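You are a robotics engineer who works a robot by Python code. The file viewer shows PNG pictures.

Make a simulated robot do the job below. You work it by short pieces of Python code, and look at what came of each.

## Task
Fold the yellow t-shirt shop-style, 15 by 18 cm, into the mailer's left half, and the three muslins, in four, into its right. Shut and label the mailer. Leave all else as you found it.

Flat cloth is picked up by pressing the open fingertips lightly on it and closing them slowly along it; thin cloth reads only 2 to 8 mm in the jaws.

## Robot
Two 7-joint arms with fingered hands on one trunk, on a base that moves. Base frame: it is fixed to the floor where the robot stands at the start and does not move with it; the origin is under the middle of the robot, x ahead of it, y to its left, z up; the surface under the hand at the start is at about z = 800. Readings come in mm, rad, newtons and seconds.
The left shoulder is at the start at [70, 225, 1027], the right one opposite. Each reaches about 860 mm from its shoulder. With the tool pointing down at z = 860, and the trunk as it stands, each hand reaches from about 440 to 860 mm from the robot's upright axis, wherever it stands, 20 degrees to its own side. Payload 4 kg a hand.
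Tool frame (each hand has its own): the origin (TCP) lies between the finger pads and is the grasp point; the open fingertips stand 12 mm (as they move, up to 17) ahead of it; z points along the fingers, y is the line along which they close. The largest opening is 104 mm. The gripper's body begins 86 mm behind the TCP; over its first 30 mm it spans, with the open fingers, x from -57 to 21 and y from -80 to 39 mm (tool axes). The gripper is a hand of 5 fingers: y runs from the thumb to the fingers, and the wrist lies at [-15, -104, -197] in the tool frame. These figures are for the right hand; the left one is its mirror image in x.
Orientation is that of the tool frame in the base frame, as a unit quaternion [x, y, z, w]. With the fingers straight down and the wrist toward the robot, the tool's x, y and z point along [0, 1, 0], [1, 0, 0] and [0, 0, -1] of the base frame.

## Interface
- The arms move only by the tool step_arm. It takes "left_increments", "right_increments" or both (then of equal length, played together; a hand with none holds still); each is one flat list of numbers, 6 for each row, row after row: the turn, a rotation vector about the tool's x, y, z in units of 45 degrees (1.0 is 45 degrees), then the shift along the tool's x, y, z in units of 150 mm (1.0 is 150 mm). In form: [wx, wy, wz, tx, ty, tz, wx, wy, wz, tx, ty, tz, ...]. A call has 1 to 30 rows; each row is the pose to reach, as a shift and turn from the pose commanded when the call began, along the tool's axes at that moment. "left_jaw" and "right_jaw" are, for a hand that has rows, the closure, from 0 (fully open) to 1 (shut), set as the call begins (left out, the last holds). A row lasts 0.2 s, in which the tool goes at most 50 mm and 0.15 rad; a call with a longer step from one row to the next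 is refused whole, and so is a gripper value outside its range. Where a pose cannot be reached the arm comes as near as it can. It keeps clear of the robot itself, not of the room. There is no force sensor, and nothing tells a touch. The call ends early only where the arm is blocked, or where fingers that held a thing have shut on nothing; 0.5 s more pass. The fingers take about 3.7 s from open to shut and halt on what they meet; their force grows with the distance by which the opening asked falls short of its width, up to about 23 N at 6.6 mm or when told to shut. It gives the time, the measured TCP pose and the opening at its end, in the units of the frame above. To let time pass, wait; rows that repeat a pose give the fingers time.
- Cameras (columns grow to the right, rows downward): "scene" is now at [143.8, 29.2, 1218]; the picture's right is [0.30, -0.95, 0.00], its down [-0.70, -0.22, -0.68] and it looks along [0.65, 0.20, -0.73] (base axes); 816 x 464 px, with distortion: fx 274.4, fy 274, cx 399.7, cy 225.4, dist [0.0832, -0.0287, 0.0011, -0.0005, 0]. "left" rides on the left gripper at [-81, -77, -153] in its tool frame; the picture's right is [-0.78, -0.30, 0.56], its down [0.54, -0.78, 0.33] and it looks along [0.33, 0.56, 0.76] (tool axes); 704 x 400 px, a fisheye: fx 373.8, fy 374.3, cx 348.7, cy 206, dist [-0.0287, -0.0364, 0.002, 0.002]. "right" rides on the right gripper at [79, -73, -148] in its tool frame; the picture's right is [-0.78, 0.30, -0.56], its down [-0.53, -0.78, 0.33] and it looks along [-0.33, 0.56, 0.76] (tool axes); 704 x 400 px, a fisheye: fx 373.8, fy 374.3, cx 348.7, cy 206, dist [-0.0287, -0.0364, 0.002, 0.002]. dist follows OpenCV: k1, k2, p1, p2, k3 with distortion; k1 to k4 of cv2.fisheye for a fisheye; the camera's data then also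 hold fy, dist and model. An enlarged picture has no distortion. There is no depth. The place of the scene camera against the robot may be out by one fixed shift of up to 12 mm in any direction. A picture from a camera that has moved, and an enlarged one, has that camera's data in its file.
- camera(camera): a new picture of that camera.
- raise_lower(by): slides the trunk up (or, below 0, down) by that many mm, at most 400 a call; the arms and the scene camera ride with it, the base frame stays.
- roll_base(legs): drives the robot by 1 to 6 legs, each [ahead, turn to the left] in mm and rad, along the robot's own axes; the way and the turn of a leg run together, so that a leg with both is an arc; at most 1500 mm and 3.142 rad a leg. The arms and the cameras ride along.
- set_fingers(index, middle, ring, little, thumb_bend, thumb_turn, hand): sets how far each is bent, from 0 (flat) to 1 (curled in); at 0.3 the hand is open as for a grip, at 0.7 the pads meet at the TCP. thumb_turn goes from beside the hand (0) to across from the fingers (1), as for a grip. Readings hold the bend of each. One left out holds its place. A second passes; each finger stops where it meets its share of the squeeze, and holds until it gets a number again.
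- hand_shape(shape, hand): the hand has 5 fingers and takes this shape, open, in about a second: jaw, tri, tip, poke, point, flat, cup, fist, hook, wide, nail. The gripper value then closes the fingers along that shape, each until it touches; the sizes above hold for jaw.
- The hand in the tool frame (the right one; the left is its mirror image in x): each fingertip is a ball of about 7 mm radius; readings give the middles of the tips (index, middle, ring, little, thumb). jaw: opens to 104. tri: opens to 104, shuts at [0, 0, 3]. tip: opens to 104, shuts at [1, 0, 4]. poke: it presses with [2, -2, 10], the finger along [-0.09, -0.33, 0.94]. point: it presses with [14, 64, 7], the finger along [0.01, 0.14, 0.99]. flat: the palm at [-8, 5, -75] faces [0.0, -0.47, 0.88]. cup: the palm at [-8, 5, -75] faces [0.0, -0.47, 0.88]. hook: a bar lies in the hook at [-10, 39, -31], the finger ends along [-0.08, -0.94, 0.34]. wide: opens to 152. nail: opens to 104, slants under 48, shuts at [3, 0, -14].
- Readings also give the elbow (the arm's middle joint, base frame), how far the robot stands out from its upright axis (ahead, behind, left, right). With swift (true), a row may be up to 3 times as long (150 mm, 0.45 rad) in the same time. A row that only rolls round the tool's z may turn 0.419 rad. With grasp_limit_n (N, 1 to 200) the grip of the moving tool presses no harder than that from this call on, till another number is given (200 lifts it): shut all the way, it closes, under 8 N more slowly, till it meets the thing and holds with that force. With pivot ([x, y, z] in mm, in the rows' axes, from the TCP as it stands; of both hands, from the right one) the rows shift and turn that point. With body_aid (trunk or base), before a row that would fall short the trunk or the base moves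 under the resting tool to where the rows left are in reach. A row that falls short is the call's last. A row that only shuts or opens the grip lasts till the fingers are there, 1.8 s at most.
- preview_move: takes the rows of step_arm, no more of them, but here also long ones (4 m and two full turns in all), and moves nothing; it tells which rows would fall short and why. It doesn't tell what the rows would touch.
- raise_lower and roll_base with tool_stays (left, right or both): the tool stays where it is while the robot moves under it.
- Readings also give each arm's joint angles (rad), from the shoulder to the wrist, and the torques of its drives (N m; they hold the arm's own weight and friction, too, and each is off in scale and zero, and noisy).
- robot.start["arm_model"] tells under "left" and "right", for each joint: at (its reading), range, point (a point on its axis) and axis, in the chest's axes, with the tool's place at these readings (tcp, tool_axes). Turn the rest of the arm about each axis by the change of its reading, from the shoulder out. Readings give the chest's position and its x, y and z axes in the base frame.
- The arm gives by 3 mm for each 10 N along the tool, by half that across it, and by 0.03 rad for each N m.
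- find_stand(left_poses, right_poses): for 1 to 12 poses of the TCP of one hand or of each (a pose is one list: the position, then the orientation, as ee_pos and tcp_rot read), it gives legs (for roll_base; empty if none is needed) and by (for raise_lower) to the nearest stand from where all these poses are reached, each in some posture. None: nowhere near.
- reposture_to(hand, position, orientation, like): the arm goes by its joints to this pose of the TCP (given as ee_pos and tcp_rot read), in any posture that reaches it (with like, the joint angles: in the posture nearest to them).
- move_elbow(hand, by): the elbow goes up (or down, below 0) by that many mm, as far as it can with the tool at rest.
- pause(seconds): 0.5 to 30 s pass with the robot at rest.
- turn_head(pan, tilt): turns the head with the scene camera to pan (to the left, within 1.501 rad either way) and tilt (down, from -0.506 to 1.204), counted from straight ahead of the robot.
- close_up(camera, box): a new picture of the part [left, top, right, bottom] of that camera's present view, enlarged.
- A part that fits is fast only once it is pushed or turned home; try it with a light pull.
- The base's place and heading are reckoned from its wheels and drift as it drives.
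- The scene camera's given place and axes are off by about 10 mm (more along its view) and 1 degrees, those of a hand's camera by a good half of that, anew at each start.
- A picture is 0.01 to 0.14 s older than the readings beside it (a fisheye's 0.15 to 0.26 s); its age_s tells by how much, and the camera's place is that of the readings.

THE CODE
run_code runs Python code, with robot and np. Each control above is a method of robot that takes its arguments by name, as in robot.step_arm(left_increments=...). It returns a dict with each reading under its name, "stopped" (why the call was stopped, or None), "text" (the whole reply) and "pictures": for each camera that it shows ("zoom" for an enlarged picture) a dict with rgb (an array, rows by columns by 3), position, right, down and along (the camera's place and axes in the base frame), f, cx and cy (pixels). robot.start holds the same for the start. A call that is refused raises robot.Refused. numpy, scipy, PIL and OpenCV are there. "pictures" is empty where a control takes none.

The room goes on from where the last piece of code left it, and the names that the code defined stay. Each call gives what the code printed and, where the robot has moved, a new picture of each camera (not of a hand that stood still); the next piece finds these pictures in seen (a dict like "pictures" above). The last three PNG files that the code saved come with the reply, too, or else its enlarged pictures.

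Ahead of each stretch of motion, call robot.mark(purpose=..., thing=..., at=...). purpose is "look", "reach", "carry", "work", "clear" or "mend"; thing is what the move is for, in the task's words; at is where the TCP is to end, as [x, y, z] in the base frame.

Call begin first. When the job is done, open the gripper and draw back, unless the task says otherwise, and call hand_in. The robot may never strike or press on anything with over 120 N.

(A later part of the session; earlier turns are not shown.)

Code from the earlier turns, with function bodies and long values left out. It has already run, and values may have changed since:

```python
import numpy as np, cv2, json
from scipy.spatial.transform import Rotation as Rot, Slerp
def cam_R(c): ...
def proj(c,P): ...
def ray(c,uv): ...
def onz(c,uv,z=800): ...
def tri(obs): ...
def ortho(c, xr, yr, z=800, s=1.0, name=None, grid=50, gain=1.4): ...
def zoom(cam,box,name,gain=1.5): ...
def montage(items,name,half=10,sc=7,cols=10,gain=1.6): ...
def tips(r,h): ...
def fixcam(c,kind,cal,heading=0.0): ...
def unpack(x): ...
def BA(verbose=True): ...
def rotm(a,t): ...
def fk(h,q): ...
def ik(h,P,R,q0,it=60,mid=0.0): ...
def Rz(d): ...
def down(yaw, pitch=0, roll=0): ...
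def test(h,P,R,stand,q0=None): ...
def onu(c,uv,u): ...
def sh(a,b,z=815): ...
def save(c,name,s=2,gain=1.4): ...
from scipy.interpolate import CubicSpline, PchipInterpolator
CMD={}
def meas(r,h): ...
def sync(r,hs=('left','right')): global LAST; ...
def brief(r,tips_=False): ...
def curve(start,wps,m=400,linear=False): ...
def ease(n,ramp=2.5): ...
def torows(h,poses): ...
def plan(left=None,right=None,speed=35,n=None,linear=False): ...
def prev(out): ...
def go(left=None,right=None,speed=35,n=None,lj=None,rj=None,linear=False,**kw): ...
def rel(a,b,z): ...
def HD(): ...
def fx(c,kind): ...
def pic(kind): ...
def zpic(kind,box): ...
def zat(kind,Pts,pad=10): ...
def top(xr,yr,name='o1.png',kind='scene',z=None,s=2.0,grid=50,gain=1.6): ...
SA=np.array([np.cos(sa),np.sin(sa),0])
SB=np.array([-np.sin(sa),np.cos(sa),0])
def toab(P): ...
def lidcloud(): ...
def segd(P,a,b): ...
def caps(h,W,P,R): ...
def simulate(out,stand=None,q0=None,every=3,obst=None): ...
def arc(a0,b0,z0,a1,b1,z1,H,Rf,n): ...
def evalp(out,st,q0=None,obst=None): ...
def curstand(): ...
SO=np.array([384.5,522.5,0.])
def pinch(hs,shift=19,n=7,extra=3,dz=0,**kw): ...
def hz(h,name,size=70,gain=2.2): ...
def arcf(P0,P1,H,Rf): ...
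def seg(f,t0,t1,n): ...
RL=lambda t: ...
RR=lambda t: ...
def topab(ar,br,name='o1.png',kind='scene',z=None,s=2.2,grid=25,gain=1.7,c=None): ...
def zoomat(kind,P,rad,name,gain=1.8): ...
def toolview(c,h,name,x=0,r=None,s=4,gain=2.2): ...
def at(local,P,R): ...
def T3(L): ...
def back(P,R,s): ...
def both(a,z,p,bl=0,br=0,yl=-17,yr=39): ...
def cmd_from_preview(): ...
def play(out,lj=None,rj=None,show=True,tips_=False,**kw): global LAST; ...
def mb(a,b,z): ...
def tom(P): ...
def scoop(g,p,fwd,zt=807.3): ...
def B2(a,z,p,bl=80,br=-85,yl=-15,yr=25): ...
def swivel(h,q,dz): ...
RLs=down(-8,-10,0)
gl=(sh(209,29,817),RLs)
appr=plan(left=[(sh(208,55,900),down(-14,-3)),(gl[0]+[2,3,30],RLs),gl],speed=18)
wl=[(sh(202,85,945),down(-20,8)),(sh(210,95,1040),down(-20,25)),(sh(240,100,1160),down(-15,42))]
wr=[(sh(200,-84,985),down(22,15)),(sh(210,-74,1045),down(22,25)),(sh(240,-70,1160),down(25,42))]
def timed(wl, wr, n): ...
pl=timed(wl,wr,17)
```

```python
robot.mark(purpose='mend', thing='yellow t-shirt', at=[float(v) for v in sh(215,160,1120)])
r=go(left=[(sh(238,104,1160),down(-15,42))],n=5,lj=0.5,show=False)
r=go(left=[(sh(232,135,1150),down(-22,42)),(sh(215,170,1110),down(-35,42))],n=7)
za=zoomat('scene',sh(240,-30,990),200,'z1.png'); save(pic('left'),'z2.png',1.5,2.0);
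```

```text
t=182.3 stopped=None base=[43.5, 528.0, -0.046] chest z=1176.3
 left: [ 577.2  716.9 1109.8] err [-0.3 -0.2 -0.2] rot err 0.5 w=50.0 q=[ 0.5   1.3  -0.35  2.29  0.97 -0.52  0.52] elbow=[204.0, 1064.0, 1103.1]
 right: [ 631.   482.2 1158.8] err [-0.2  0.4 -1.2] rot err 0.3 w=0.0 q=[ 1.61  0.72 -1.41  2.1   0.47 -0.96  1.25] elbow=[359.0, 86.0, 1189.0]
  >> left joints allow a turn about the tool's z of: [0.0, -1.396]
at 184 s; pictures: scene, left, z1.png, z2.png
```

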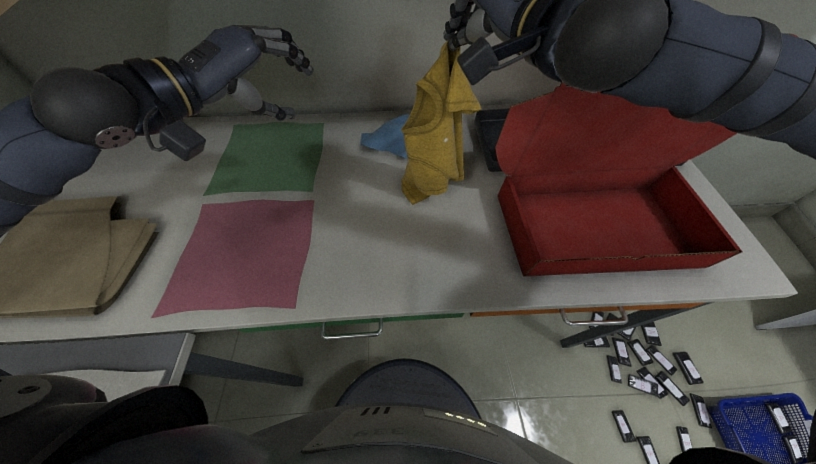

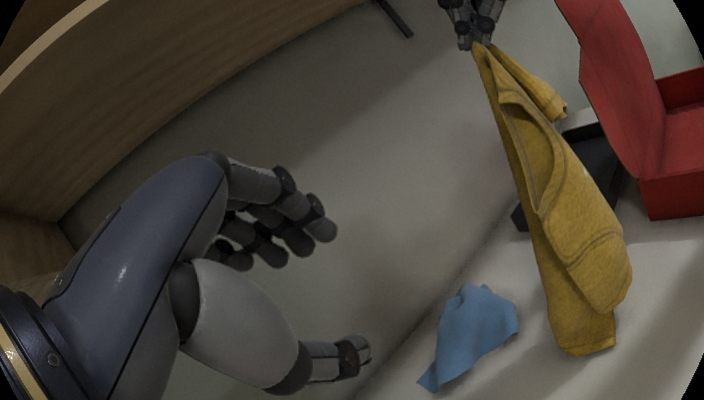

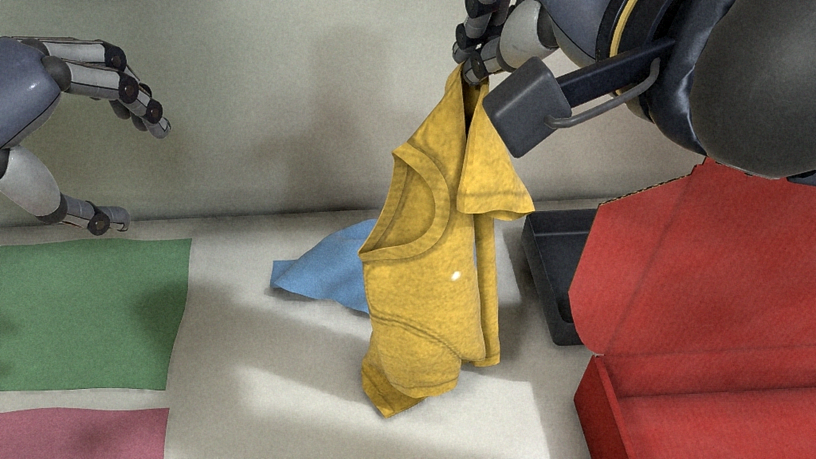

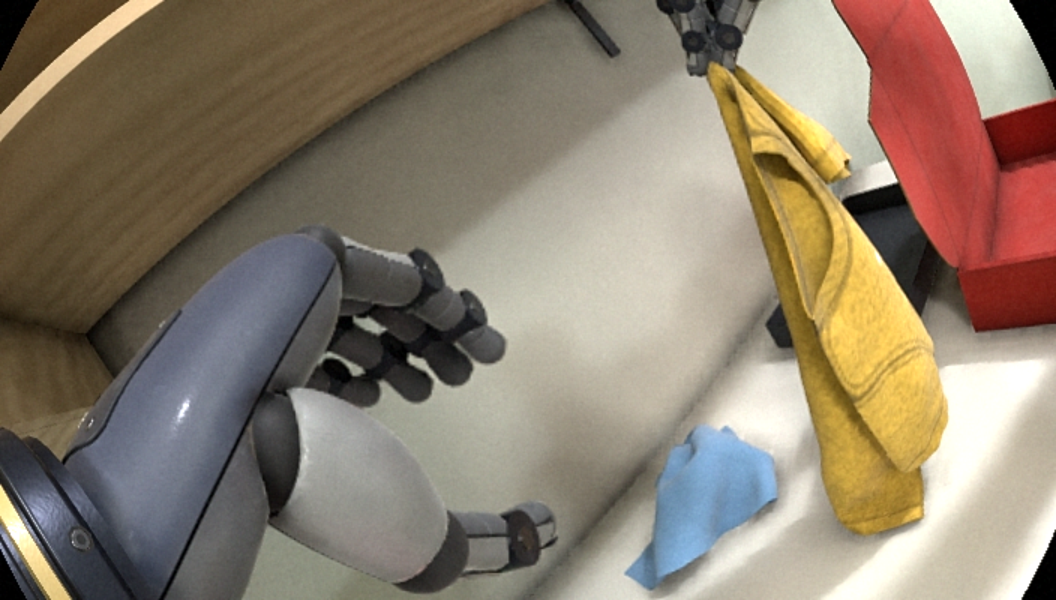

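```python
cl=pic('left'); X,e=tri([(za,(370,317)),(cl,(853/1.5,395/1.5))]); print(X,toab(X),e)
za=zoomat('scene',X+[0,0,10],110,'z1.png'); zc=zoomat('left',X+[0,0,10],110,'z2.png',2.0); zb=zoomat('right',X+[0,0,10],110,'z3.png',2.0)
```

```text
[602.71  550.734 955.286] [220.022   1.814] [2.6667257685888317, 2.6667257685888033]
at 185 s; pictures: z1.png, z2.png, z3.png
```

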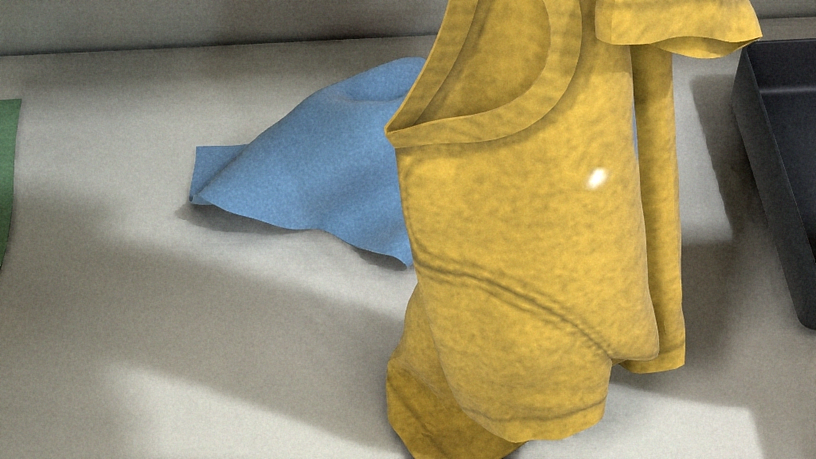

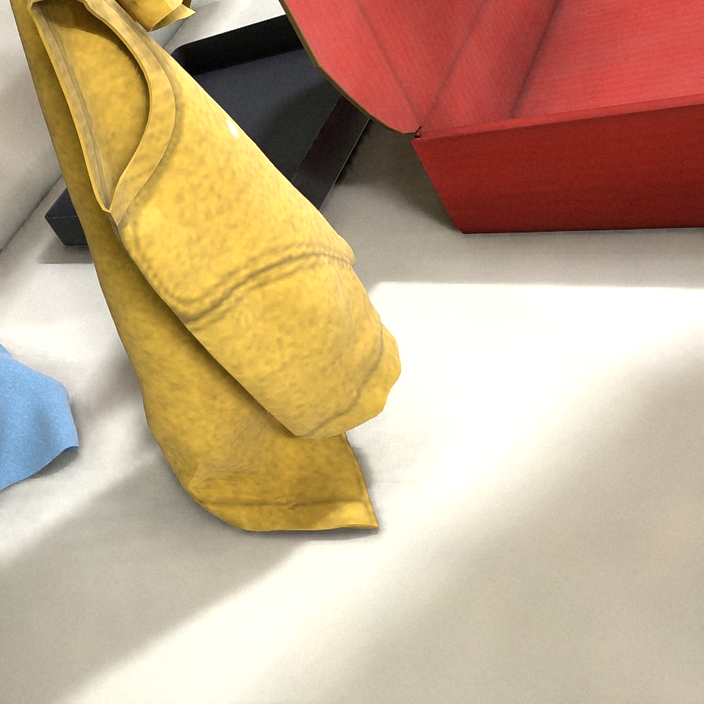

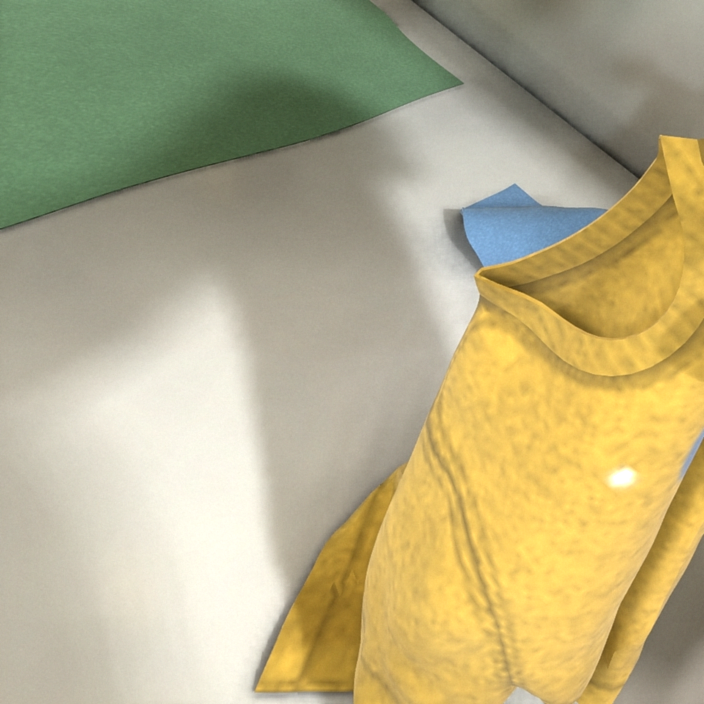

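```python
T3([('collar L',[(za,(385,132)),(zc,(108,211)),(zb,(476,273))]),('armhole top',[(za,(414,257)),(zc,(183,318)),(zb,(428,425))]),('armpit',[(za,(612,360)),(zc,(352,262)),(zb,(516,686))]),('bubble',[(za,(597,178)),(zc,(233,127)),(zb,(622,477))]),('cuff seam',[(za,(463,408)),(zc,(290,432)),(zb,(358,655))]),('hem corner',[(zc,(378,527)),(zb,(255,690))])])
# far drape silhouette from the left camera, on the plane b=-25
def onb(c,uv,b):
    v=ray(c,uv); p=np.array(c['position']); t=(b-(p-SO)@SB)/(v@SB); return p+v*t[:,None]
for b in (0,-25,-50):
    Q=onb(zc,[[88,240],[120,330],[145,410]],b); print(b,np.c_[toab(Q),Q[:,2]].round())
```

```text
collar L ab [220.5  10.3] xyz [ 602.1  559.2 1022.9] [0.4 0.4 0.7]
armhole top ab [229.2  -3.6] xyz [612.4 546.4 947.6] [1.3 1.5 2.7]
armpit ab [207.6 -91.9] xyz [601.6 456.2 901.2] [1.7 0.8 1.4]
bubble ab [212.3 -73. ] xyz [ 604.1  475.6 1001.6] [0.4 0.5 0.8]
cuff seam ab [230.9 -32.1] xyz [617.6 518.4 839. ] [ 4.1  7.6 11.1]
hem corner ab [212.  -13.2] xyz [596.5 534.9 804.2] [0.7 0.7]
0 [[248.   0. 999.]
 [264.  -0. 940.]
 [282.   0. 878.]]
-25 [[273. -25. 979.]
 [290. -25. 912.]
 [311. -25. 843.]]
-50 [[298. -50. 958.]
 [317. -50. 885.]
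 [340. -50. 807.]]
at 185 s; pictures: none, as the robot has not moved
```

```python
Rg=down(5,0,-65); Pg=sh(226,-24,956); zt=Rg[:,2]
pl=plan(left=[(Pg-zt*130+[0,0,15],down(-5,12,-50)),(Pg-zt*60,Rg),(Pg-zt*30,Rg)],speed=28)
print(evalp({'left':pl['left'],'right':[CMD['right']]*len(pl['left'])},curstand())[:2], prev(pl).split('\n')[0])
robot.mark(purpose='mend', thing='yellow t-shirt', at=[float(v) for v in Pg])
r=play(pl,lj=0.7); hz('left','z1.png',110); zoomat('scene',Pg,90,'z2.png');
```

```text
({'left': [0, (0.23, 4), (21, 'wrist-cab')], 'right': [0, (0.41, 4), (115, 'palm-lid')]}, (161, 'cam-cam')) every row is in reach
t=189.1 stopped=None base=[43.5, 528.0, -0.046] chest z=1176.3
 left: [608.7 551.9 968.6] err [-0.7 -1.  -0.1] rot err 0.3 w=31.5 q=[ 0.44  0.61 -0.56  1.97  0.82 -0.73  1.28] elbow=[271.0, 924.0, 934.0]
 right: [ 631.   482.1 1158.8] err [-0.2  0.3 -1.2] rot err 0.3 w=0.0 q=[ 1.61  0.72 -1.41  2.1   0.47 -0.96  1.25] elbow=[359.0, 86.0, 1189.0]
  >> left joints allow a turn about the tool's z of: [0.349, -2.269]
at 189 s; pictures: scene, left, z1.png, z2.png
```

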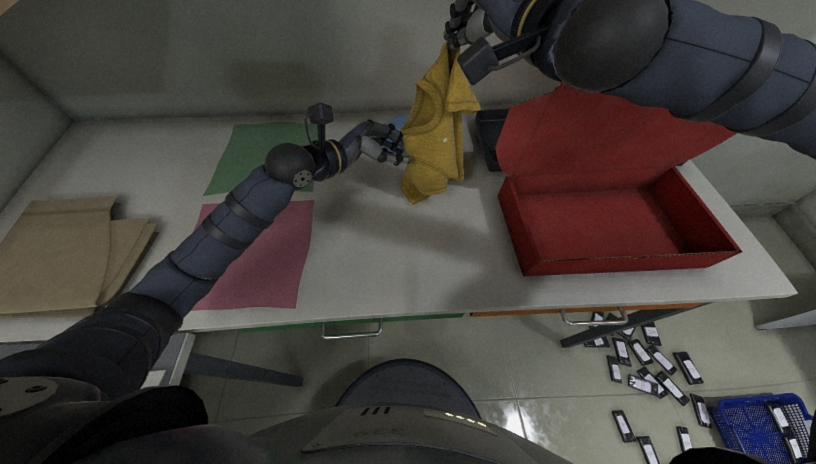

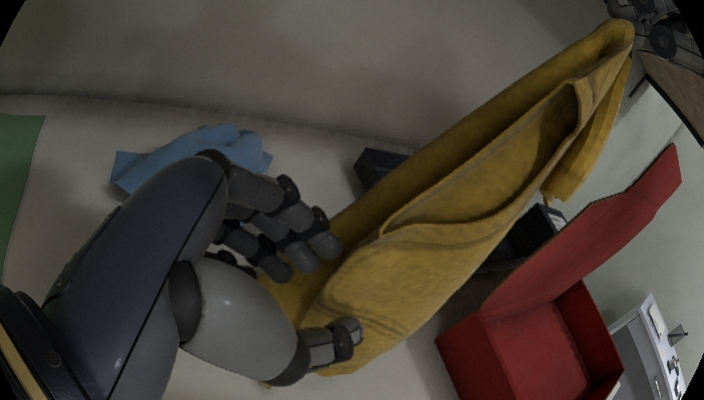

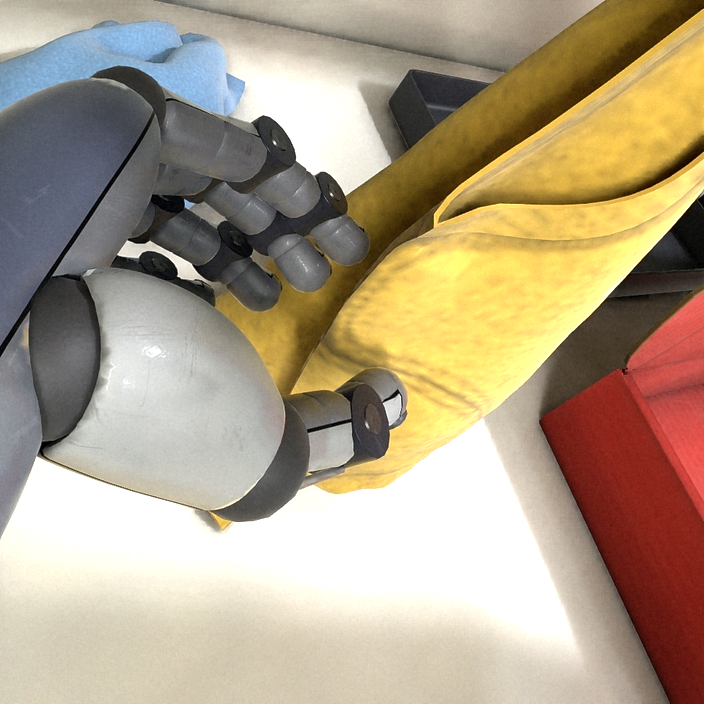

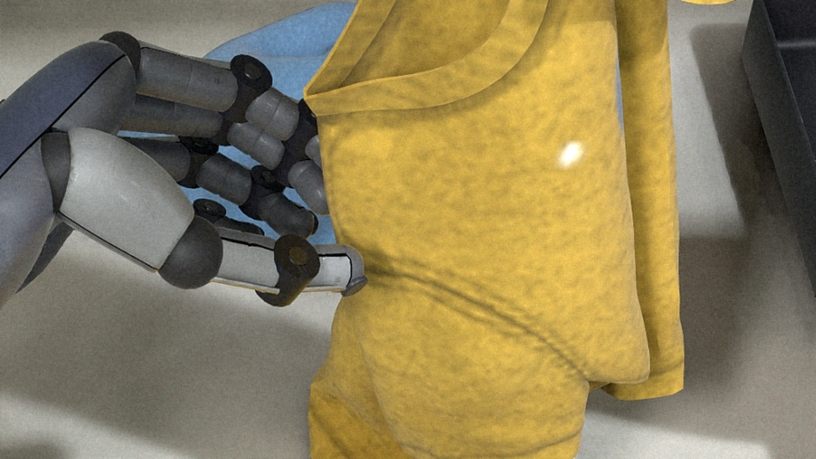

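```python
r=go(left=[(Pg,Rg)],n=4,show=False)
r=play({'left':[(Pg,Rg)]*7},lj=1,tips_=True)
PRt=CMD['right'][0]; wl=[];wr=[]
for k,(th,rl,p,y) in enumerate([(60,-45,8,0),(30,-25,22,-8),(0,-5,38,-12)]):
    t=np.radians(th); Pr=sh(240+4*k,-74-6*k,1160); wr.append((Pr,down(24,42-2*k)))
    wl.append((Pr+SB*208*np.cos(t)+[0,0,-208*np.sin(t)]-SA*(10-5*k),down(y,p,rl)))
pl=timed(wl,wr,16); print(evalp(pl,curstand())[:2]); print(prev(pl).split('\n')[0])
r=play(pl,tips_=True)
zoomat('scene',sh(240,15,980),200,'z1.png');
```

```text
t=193.7 stopped=None base=[43.5, 528.0, -0.046] chest z=1176.3
 left: [611.2 525.5 955.6] err [-0.5 -0.3 -0.4] rot err 0.3 w=0.0 q=[ 0.44  0.52 -0.59  1.94  0.73 -0.73  1.29] elbow=[276.0, 900.0, 921.0]
    tips [[-7.8, 4.8, 5.5], [13.0, -0.5, 4.5], [27.9, -0.1, 1.1], [42.8, 1.9, -12.1], [-0.4, -7.1, 3.8]] bend [0.68, 0.72, 0.72, 0.72, 0.7, 1.0]
 right: [ 631.   482.2 1158.7] err [-0.2  0.4 -1.3] rot err 0.3 w=0.0 q=[ 1.61  0.72 -1.41  2.1   0.47 -0.96  1.25] elbow=[359.0, 86.0, 1189.0]
    tips [[6.4, 5.9, 5.7], [-10.7, -0.3, 4.7], [-28.0, -0.5, -0.2], [-42.6, 2.2, -12.2], [0.7, -6.2, 4.6]] bend [0.66, 0.72, 0.72, 0.72, 0.7, 1.0]
  >> left joints allow a turn about the tool's z of: [0.524, -2.269]
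({'left': [0, (0.24, 4), (33, 'fore-cab')], 'right': [0, (0.41, 4), (103, 'palm-lid')]}, (113, 'cam-cam'))
every row is in reach
t=197.7 stopped=None base=[43.5, 528.0, -0.046] chest z=1176.0
 left: [ 615.3  673.7 1159.4] err [-0.7  0.3 -0.6] rot err 0.1 w=0.0 q=[ 1.01  0.88 -0.62  2.28  0.6  -1.29  0.88] elbow=[334.0, 987.0, 1073.0]
    tips [[-7.8, 4.8, 5.5], [13.0, -0.5, 4.5], [27.9, -0.1, 1.1], [42.8, 1.9, -12.1], [-0.4, -7.1, 3.8]] bend [0.67, 0.72, 0.72, 0.72, 0.7, 1.0]
 right: [ 641.   467.4 1158.7] err [-0.   0.5 -1.3] rot err 0.2 w=0.0 q=[ 1.65  0.74 -1.42  2.05  0.6  -0.95  1.17] elbow=[356.0, 83.0, 1199.0]
    tips [[6.4, 5.9, 5.7], [-10.7, -0.3, 4.7], [-28.0, -0.5, -0.2], [-42.6, 2.2, -12.2], [0.7, -6.2, 4.6]] bend [0.66, 0.72, 0.72, 0.72, 0.7, 1.0]
  >> left joints allow a turn about the tool's z of: [4.014, -0.873] | right joints allow a turn about the tool's z of: [2.094, -0.524]
at 199 s; pictures: scene, right, left, z1.png
```

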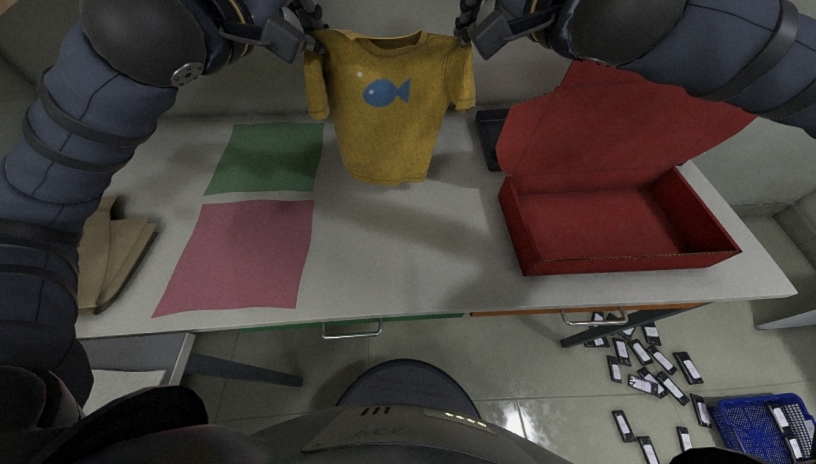

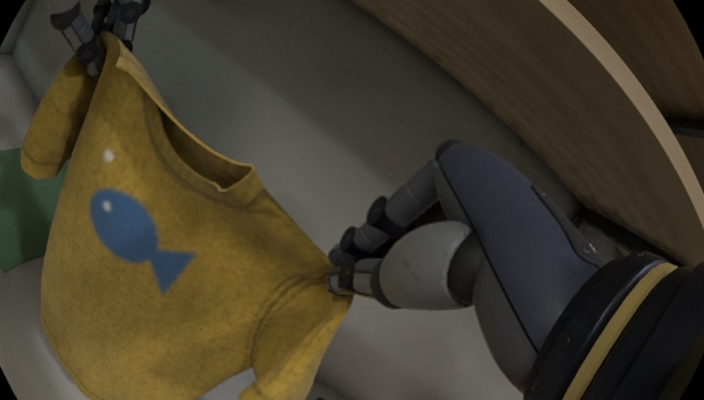

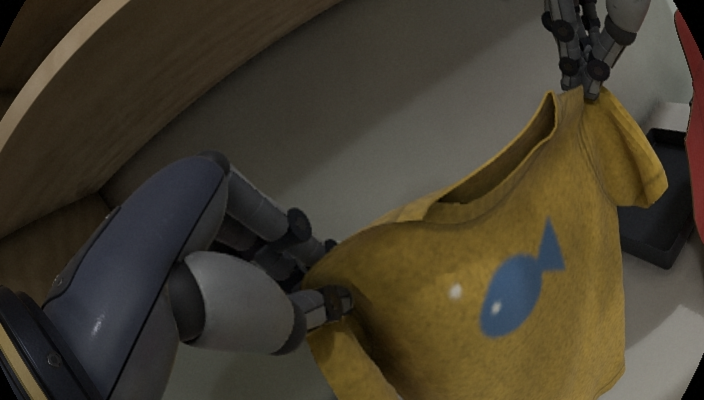

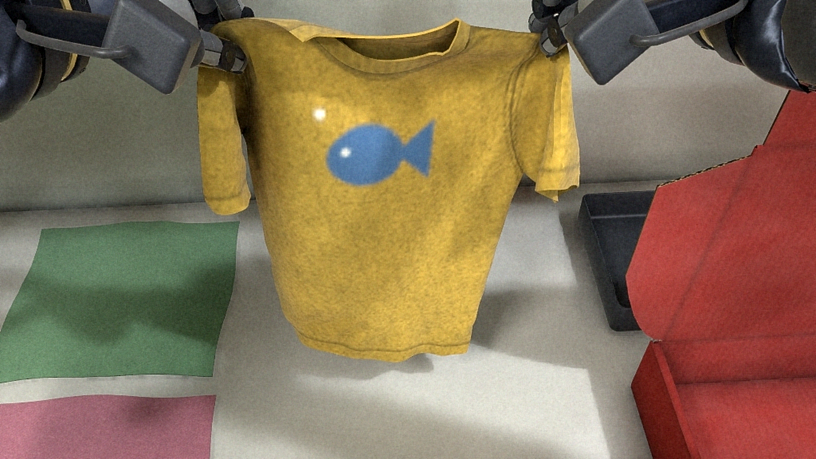

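```python
def B3(a,z,p,yl=-22,yr=36,c=2,hw=103): return (sh(a,c+hw,z),down(yl,p)),(sh(a+8,c-hw,z),down(yr,p))
w=[B3(300,1150,40,-15,27,c=10),B3(335,1112,40,-18,30,c=5),B3(260,1040,36),B3(160,940,32),B3(80,858,30),B3(42,826,28)]
pl=timed([x[0] for x in w],[x[1] for x in w],28); print(evalp(pl,curstand())[:2]); print(prev(pl).split('\n')[0])
```

```text
({'left': [0, (0.05, 4), (37, 'fore-cab')], 'right': [0, (0.22, 4), (13, 'palm-lid')]}, (113, 'cam-cam'))
every row is in reach
at 199 s; pictures: scene
```

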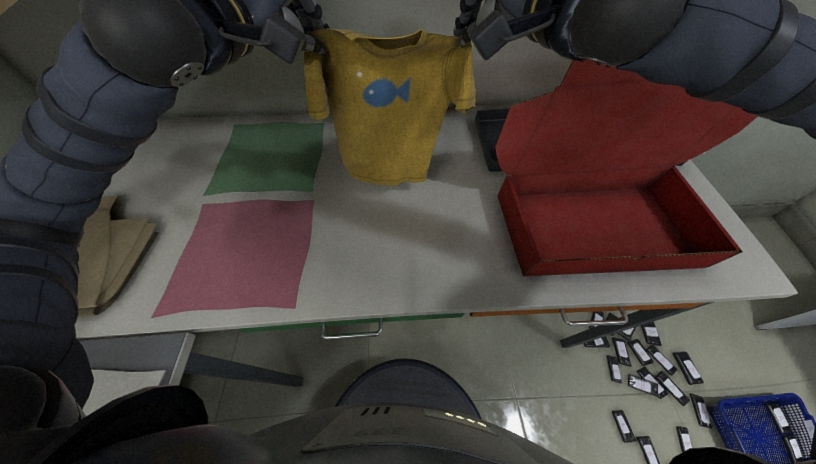

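```python
w=[B3(300,1150,40,-15,22,c=16),B3(335,1112,40,-18,22,c=16),B3(260,1040,36,-20,24,c=16),B3(160,940,32,-22,32,c=14),B3(80,858,30,c=12),B3(42,826,28,c=12)]
pl=timed([x[0] for x in w],[x[1] for x in w],28); print(evalp(pl,curstand())[:2])
robot.mark(purpose='mend', thing='yellow t-shirt', at=[float(v) for v in w[-1][1][0]])
r=play(pl)
topab((-25,400),(-230,240));
```

```text
({'left': [0, (0.05, 4), (36, 'fore-cab')], 'right': [0, (0.21, 4), (31, 'palm-lid')]}, (102, 'cam-cam'))
t=204.7 stopped=None base=[43.5, 528.0, -0.046] chest z=1176.4
 left: [412.4 640.8 825.3] err [ 0.  -0.9 -0.7] rot err 0.1 w=0.0 q=[-0.15  0.94 -0.87  2.45 -0.58 -0.88  1.18] elbow=[122.0, 1008.0, 970.0]
 right: [444.5 437.5 825.9] err [-0.6 -0.7 -0.1] rot err 0.2 w=0.0 q=[ 0.78  1.   -1.64  2.3  -0.44 -0.73  1.42] elbow=[231.0, 28.0, 1036.0]
  >> left joints allow a turn about the tool's z of: [5.236, -1.745] | right joints allow a turn about the tool's z of: [2.094, -5.236]
at 205 s; pictures: scene, right, left, o1.png
```

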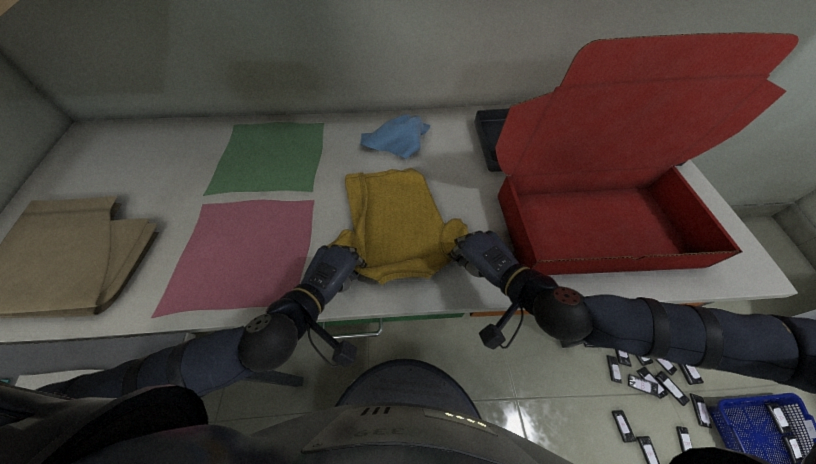

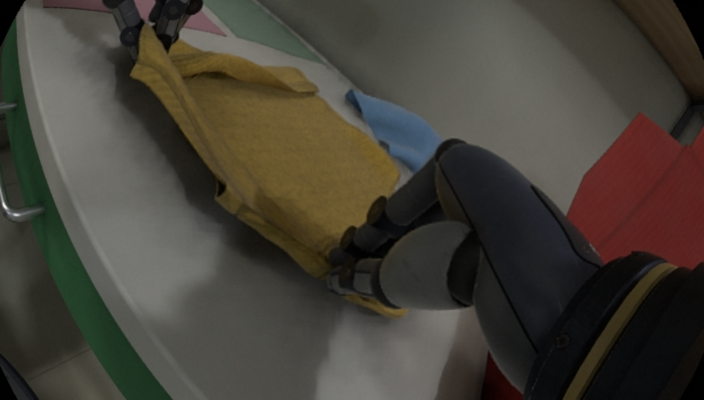

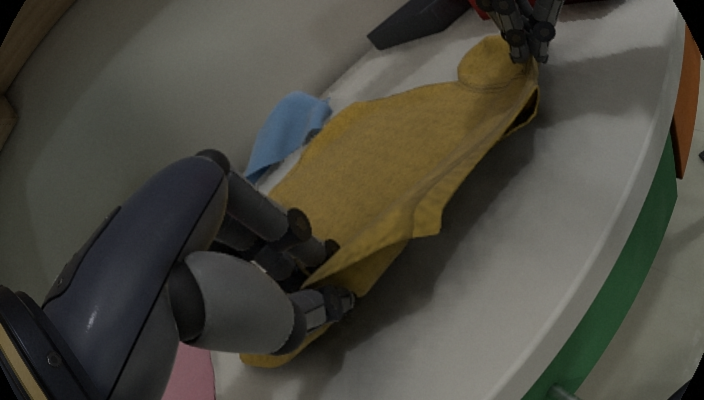

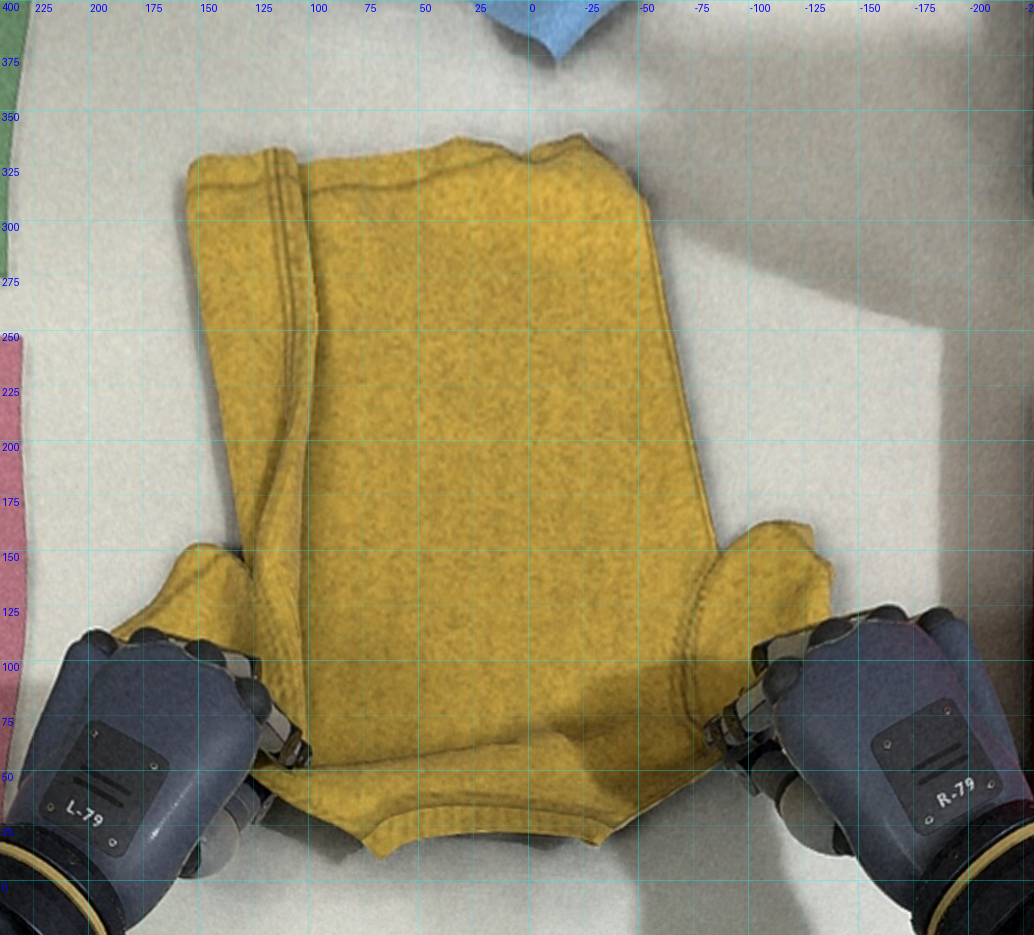

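```python
robot.mark(purpose='clear', thing='yellow t-shirt', at=[float(v) for v in sh(70,-160,920)])
w=[B3(30,822,18,c=12,hw=110)]
r=play(timed([x[0] for x in w],[x[1] for x in w],5),lj=0.72,rj=0.72,show=False)
wl=[(sh(12,130,832),down(-22,5)),(sh(40,160,890),down(-22,0)),(sh(160,260,930),down(-30,0))]
wr=[(sh(18,-108,832),down(36,5)),(sh(30,-120,885),down(40,0)),(sh(55,-170,930),down(50,0))]
pl=timed(wl,wr,13); print(evalp(pl,curstand())[:2],prev(pl).split('\n')[0]); r=play(pl)
topab((-25,400),(-230,240));
```

```text
({'left': [95, (0.02, 4), (68, 'fore-cab')], 'right': [0, (0.1, 4), (55, 'wrist-lid')]}, (134, 'cam-cam')) left hand would fall short: row 2, 3, 4, 5, 6, 7, 8, 9, 10, 11 (row 2: joint 4 at its end (1 is at the shoulder); short by 9.0 mm and 0.052 rad; another posture of the arm reaches the last pose; with body_aid the robot looks for a place from which the rows are in reach)
t=207.5 stopped=None base=[43.5, 528.0, -0.046] chest z=1176.3
 left: [397.2 646.1 820.6] err [-114.9 -153.7 -109.4] rot err 18.9 w=30.1 q=[-0.04  0.95 -0.9   2.51 -0.27 -1.06  1.03] elbow=[144.0, 1009.0, 971.0]
    tips [[-6.7, 21.8, 3.8], [11.4, 23.0, 4.0], [27.4, 21.1, -0.4], [41.4, 24.0, -12.9], [0.3, -22.1, 2.7]] bend [0.59, 0.59, 0.59, 0.59, 0.58, 1.0]
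 right: [424.1 425.4 822.6] err [ -35.4   65.1 -107.4] rot err 19.6 w=29.7 q=[ 0.97  0.99 -1.73  2.37  0.03 -0.87  1.2 ] elbow=[258.0, 29.0, 1062.0]
    tips [[6.3, 21.9, 3.7], [-11.1, 20.8, 4.0], [-28.2, 21.7, -0.5], [-41.4, 24.2, -12.3], [0.6, -22.7, 3.0]] bend [0.58, 0.59, 0.59, 0.59, 0.58, 1.0]
  >> left hand out of reach, approached as far as the arm can: row 2 (row 2: joint 4 at its end (1 is at the shoulder); short by 9.0 mm and 0.052 rad) | left joints allow a turn about the tool's z of: [5.236, -1.745] | right joints allow a turn about the tool's z of: [1.222, -0.873]
Traceback (most recent call last):
  File "code80", line 6, in <module>
    pl=timed(wl,wr,13); print(evalp(pl,curstand())[:2],prev(pl).split('\n')[0]); r=play(pl)
                                                                                   ~~~~^^^^
  File "code50", line 12, in play
    brief(r,True); sync(r,list(out)); raise RuntimeError('move ended early')
                                      ^^^^^^^^^^^^^^^^^^^^^^^^^^^^^^^^^^^^^^
RuntimeError: move ended early
at 207 s; pictures: scene, right, left
```

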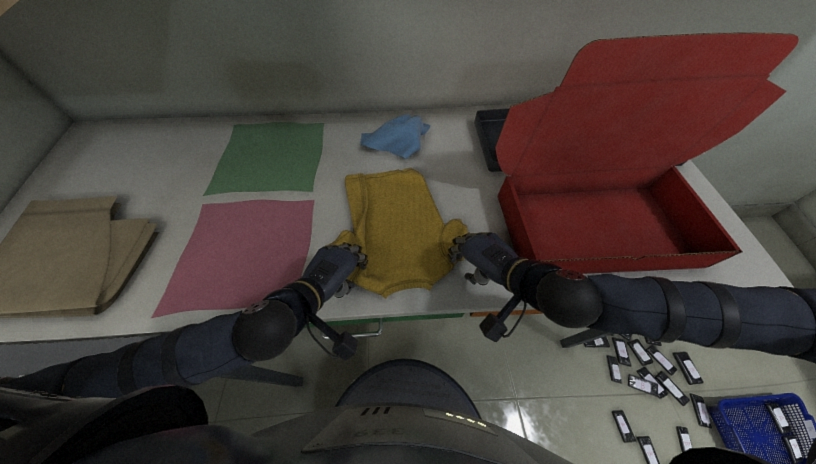

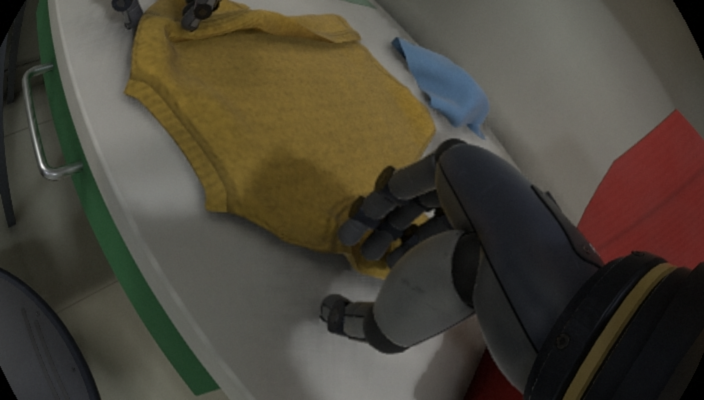

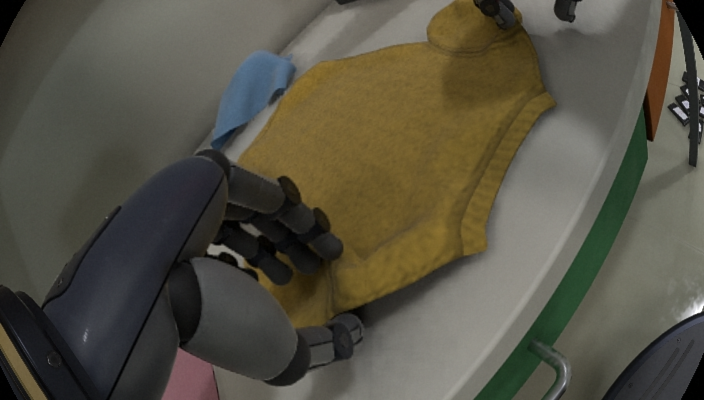

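```python
_play=play
def play(out,lj=None,rj=None,check=True,**kw):
    if check:
        t=prev(out).split('\n')[0]
        if 'every row is in reach' not in t: raise RuntimeError('not moved: '+t)
    return _play(out,lj,rj,**kw)
wl=[(sh(36,128,848),down(-22,0)),(sh(85,165,895),down(-25,-5)),(sh(200,270,925),down(-35,0))]
wr=[(sh(30,-103,850),down(37,5)),(sh(35,-125,890),down(42,0)),(sh(55,-170,930),down(50,0))]
pl=timed(wl,wr,12); print(evalp(pl,curstand())[:2]); r=play(pl)
topab((-45,380),(-200,240));
```

```text
({'left': [35, (0.02, 4), (73, 'wrist-cab')], 'right': [0, (0.12, 4), (60, 'palm-lid')]}, (122, 'cam-cam'))
Traceback (most recent call last):
  File "code81", line 9, in <module>
    pl=timed(wl,wr,12); print(evalp(pl,curstand())[:2]); r=play(pl)
                                                           ~~~~^^^^
  File "code81", line 5, in play
    if 'every row is in reach' not in t: raise RuntimeError('not moved: '+t)
                                         ^^^^^^^^^^^^^^^^^^^^^^^^^^^^^^^^^^^
RuntimeError: not moved: left hand would fall short: row 2, 3, 4, 5, 6, 7 (row 2: joint 4 at its end (1 is at the shoulder); short by 6.0 mm and 0.07 rad; another posture of the arm reaches the last pose; with body_aid the robot looks for a place from which the rows are in reach)
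at 207 s; pictures: scene
```

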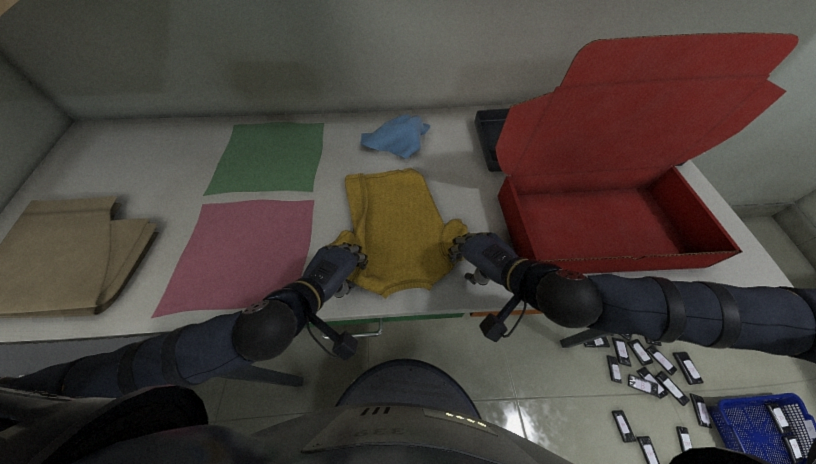

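```python
r=robot.raise_lower(by=60); sync(r)
wl=[(sh(100,170,890),down(-25,5)),(sh(210,265,915),down(-40,0))]
wr=[(sh(38,-125,900),down(42,8)),(sh(55,-170,930),down(50,0))]
pl=timed(wl,wr,10); print(evalp(pl,curstand())[:2]); r=play(pl)
topab((-45,380),(-200,240));
```

```text
({'left': [9, (0.02, 4), (70, 'fore-cab')], 'right': [0, (0.14, 4), (65, 'fing-lid')]}, (145, 'cam-cam'))
t=211.2 stopped=None base=[43.5, 528.0, -0.046] chest z=1235.7
 left: [560.9 810.3 915.5] err [-0.2 -0.5  0.5] rot err 0.1 w=30.1 q=[ 0.62  1.22 -0.82  1.89  1.31 -0.86 -0.11] elbow=[227.0, 1051.0, 1140.0]
 right: [459.5 360.5 930.3] err [-0.   0.2  0.3] rot err 0.4 w=29.7 q=[ 1.56  1.08 -1.96  2.23  1.05 -0.66  0.44] elbow=[267.0, 11.0, 1226.0]
  >> left joints allow a turn about the tool's z of: [2.967, -2.793] | right joints allow a turn about the tool's z of: [2.269, -3.491]
at 211 s; pictures: scene, right, left, o1.png
```

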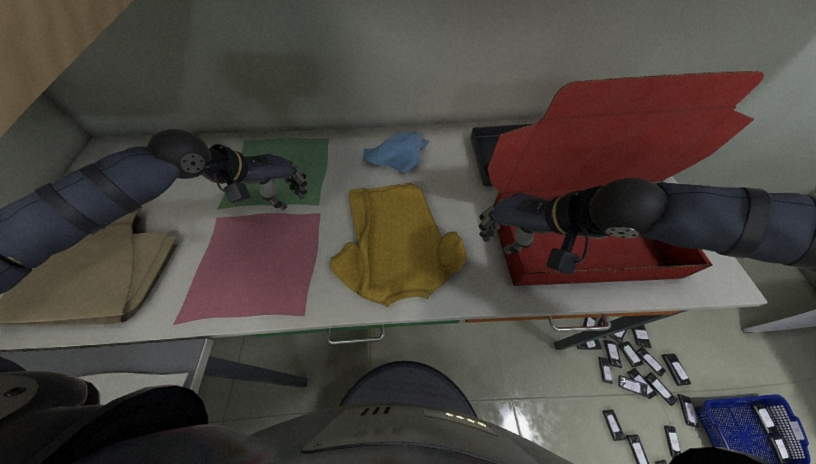

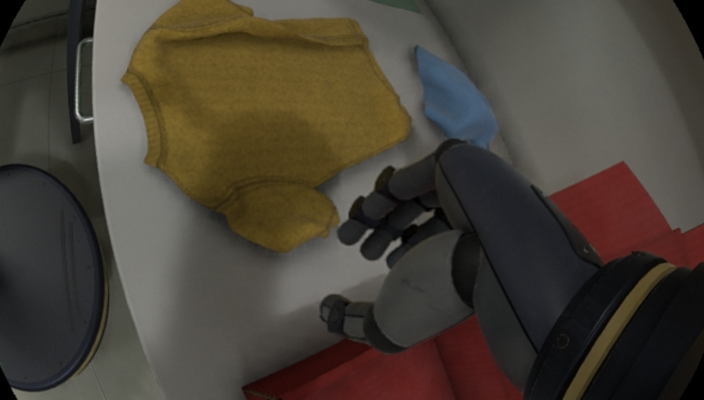

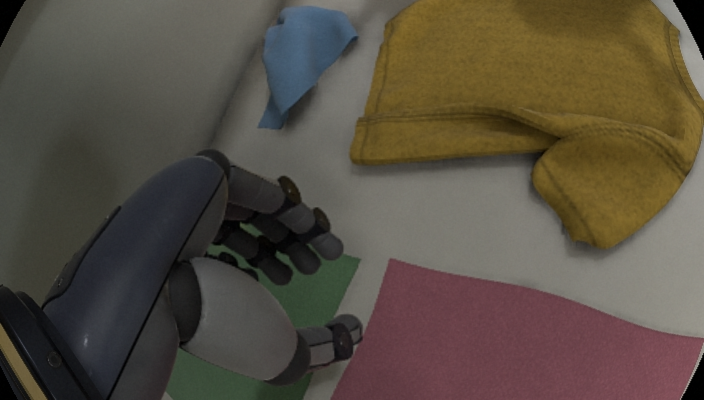

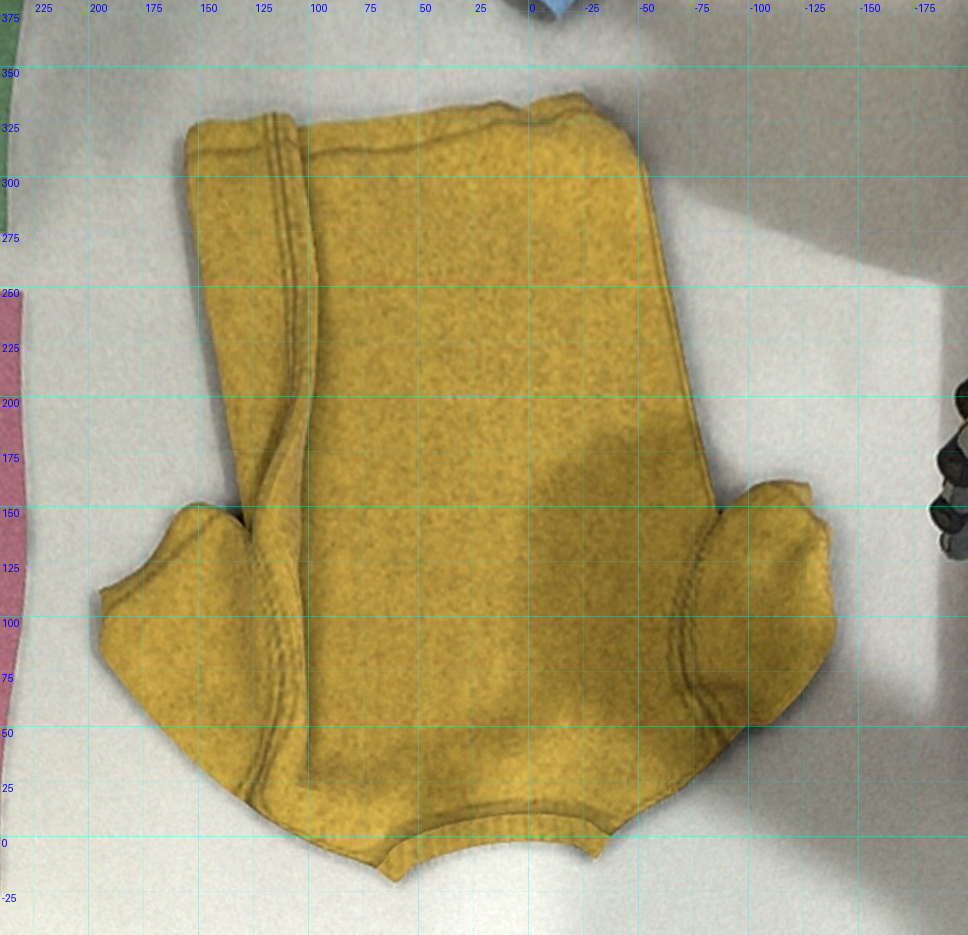

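```python
SO_old,SA_old,SB_old=SO.copy(),SA.copy(),SB.copy()
def setframe(O,deg):
    global SO,SA,SB,SY
    SO=np.array([O[0],O[1],0.]); SY=deg; s=np.radians(deg); SA=np.array([np.cos(s),np.sin(s),0]); SB=np.array([-np.sin(s),np.cos(s),0])
setframe(sh(-15.5,15,0),17.4)
topab((-25,400),(-200,200)); za=zoomat('scene',sh(130,140,810),70,'z1.png'); zc=zoomat('left',sh(130,140,810),70,'z2.png',2.2)
```

```text
at 211 s; pictures: o1.png, z1.png, z2.png
```

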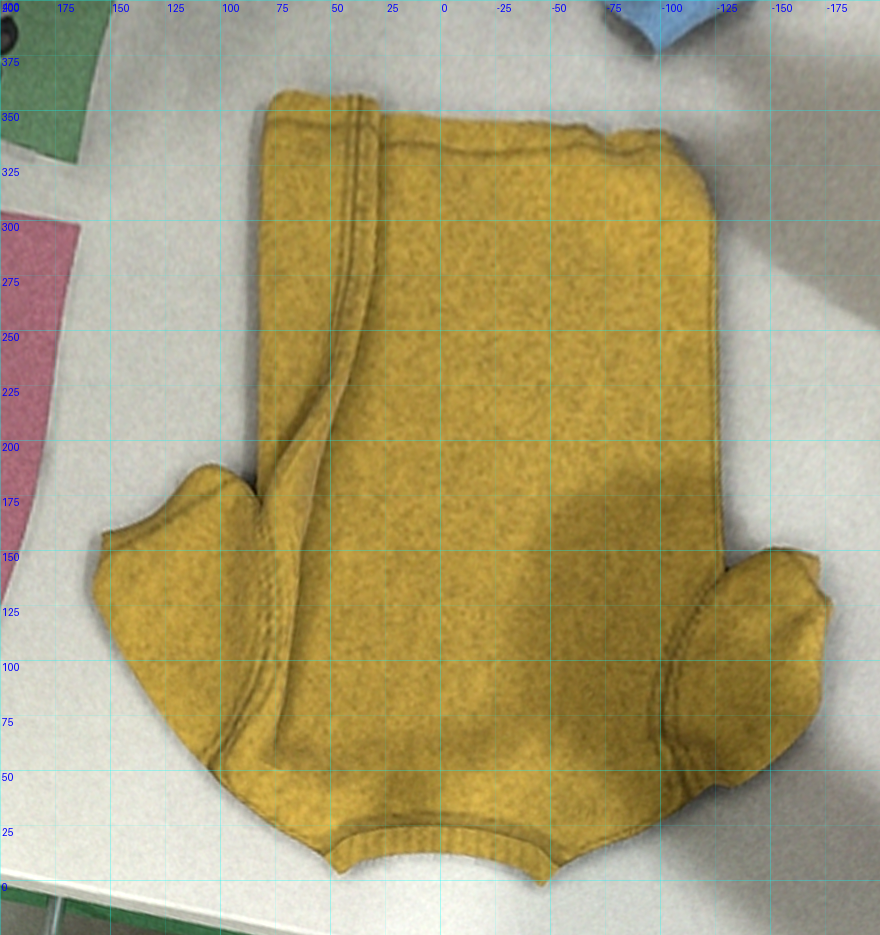

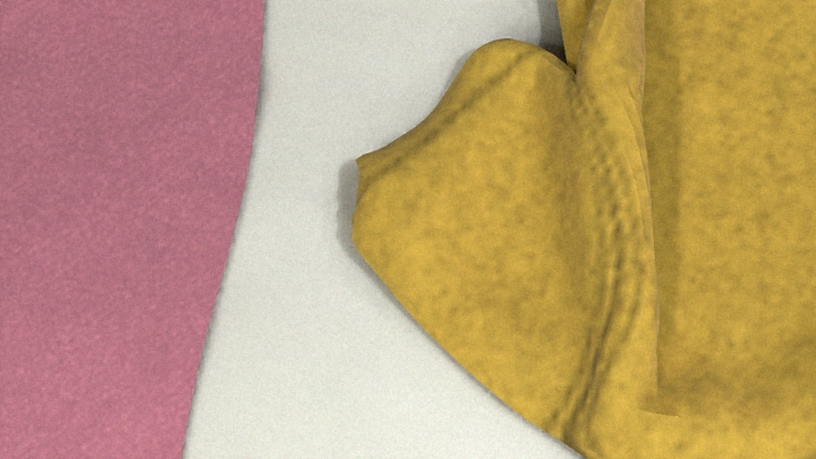

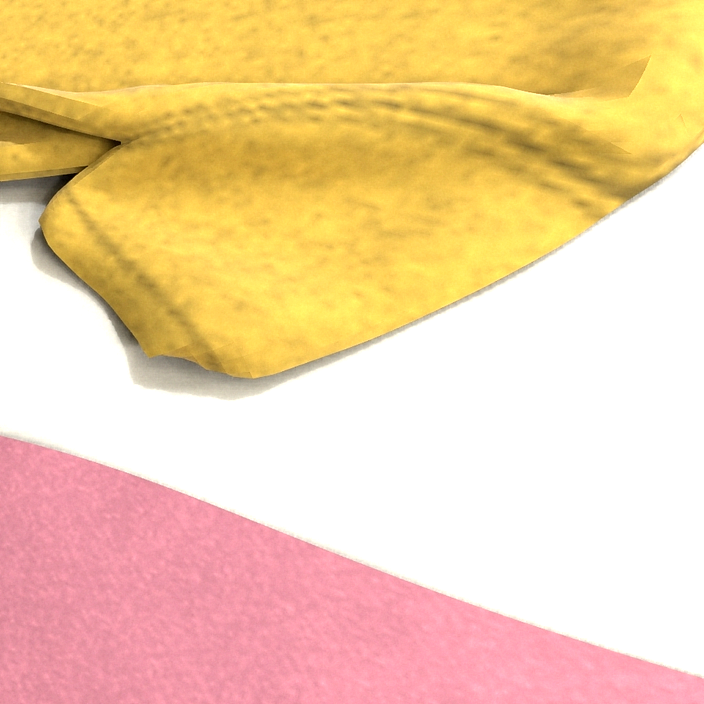

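```python
za2=zoomat('scene',sh(120,-150,810),70,'z1.png'); zb2=zoomat('right',sh(120,-150,810),70,'z2.png',2.2); zb3=zoomat('right',sh(320,-110,810),70,'z3.png',2.2)
```

```text
at 211 s; pictures: z1.png, z2.png, z3.png
```

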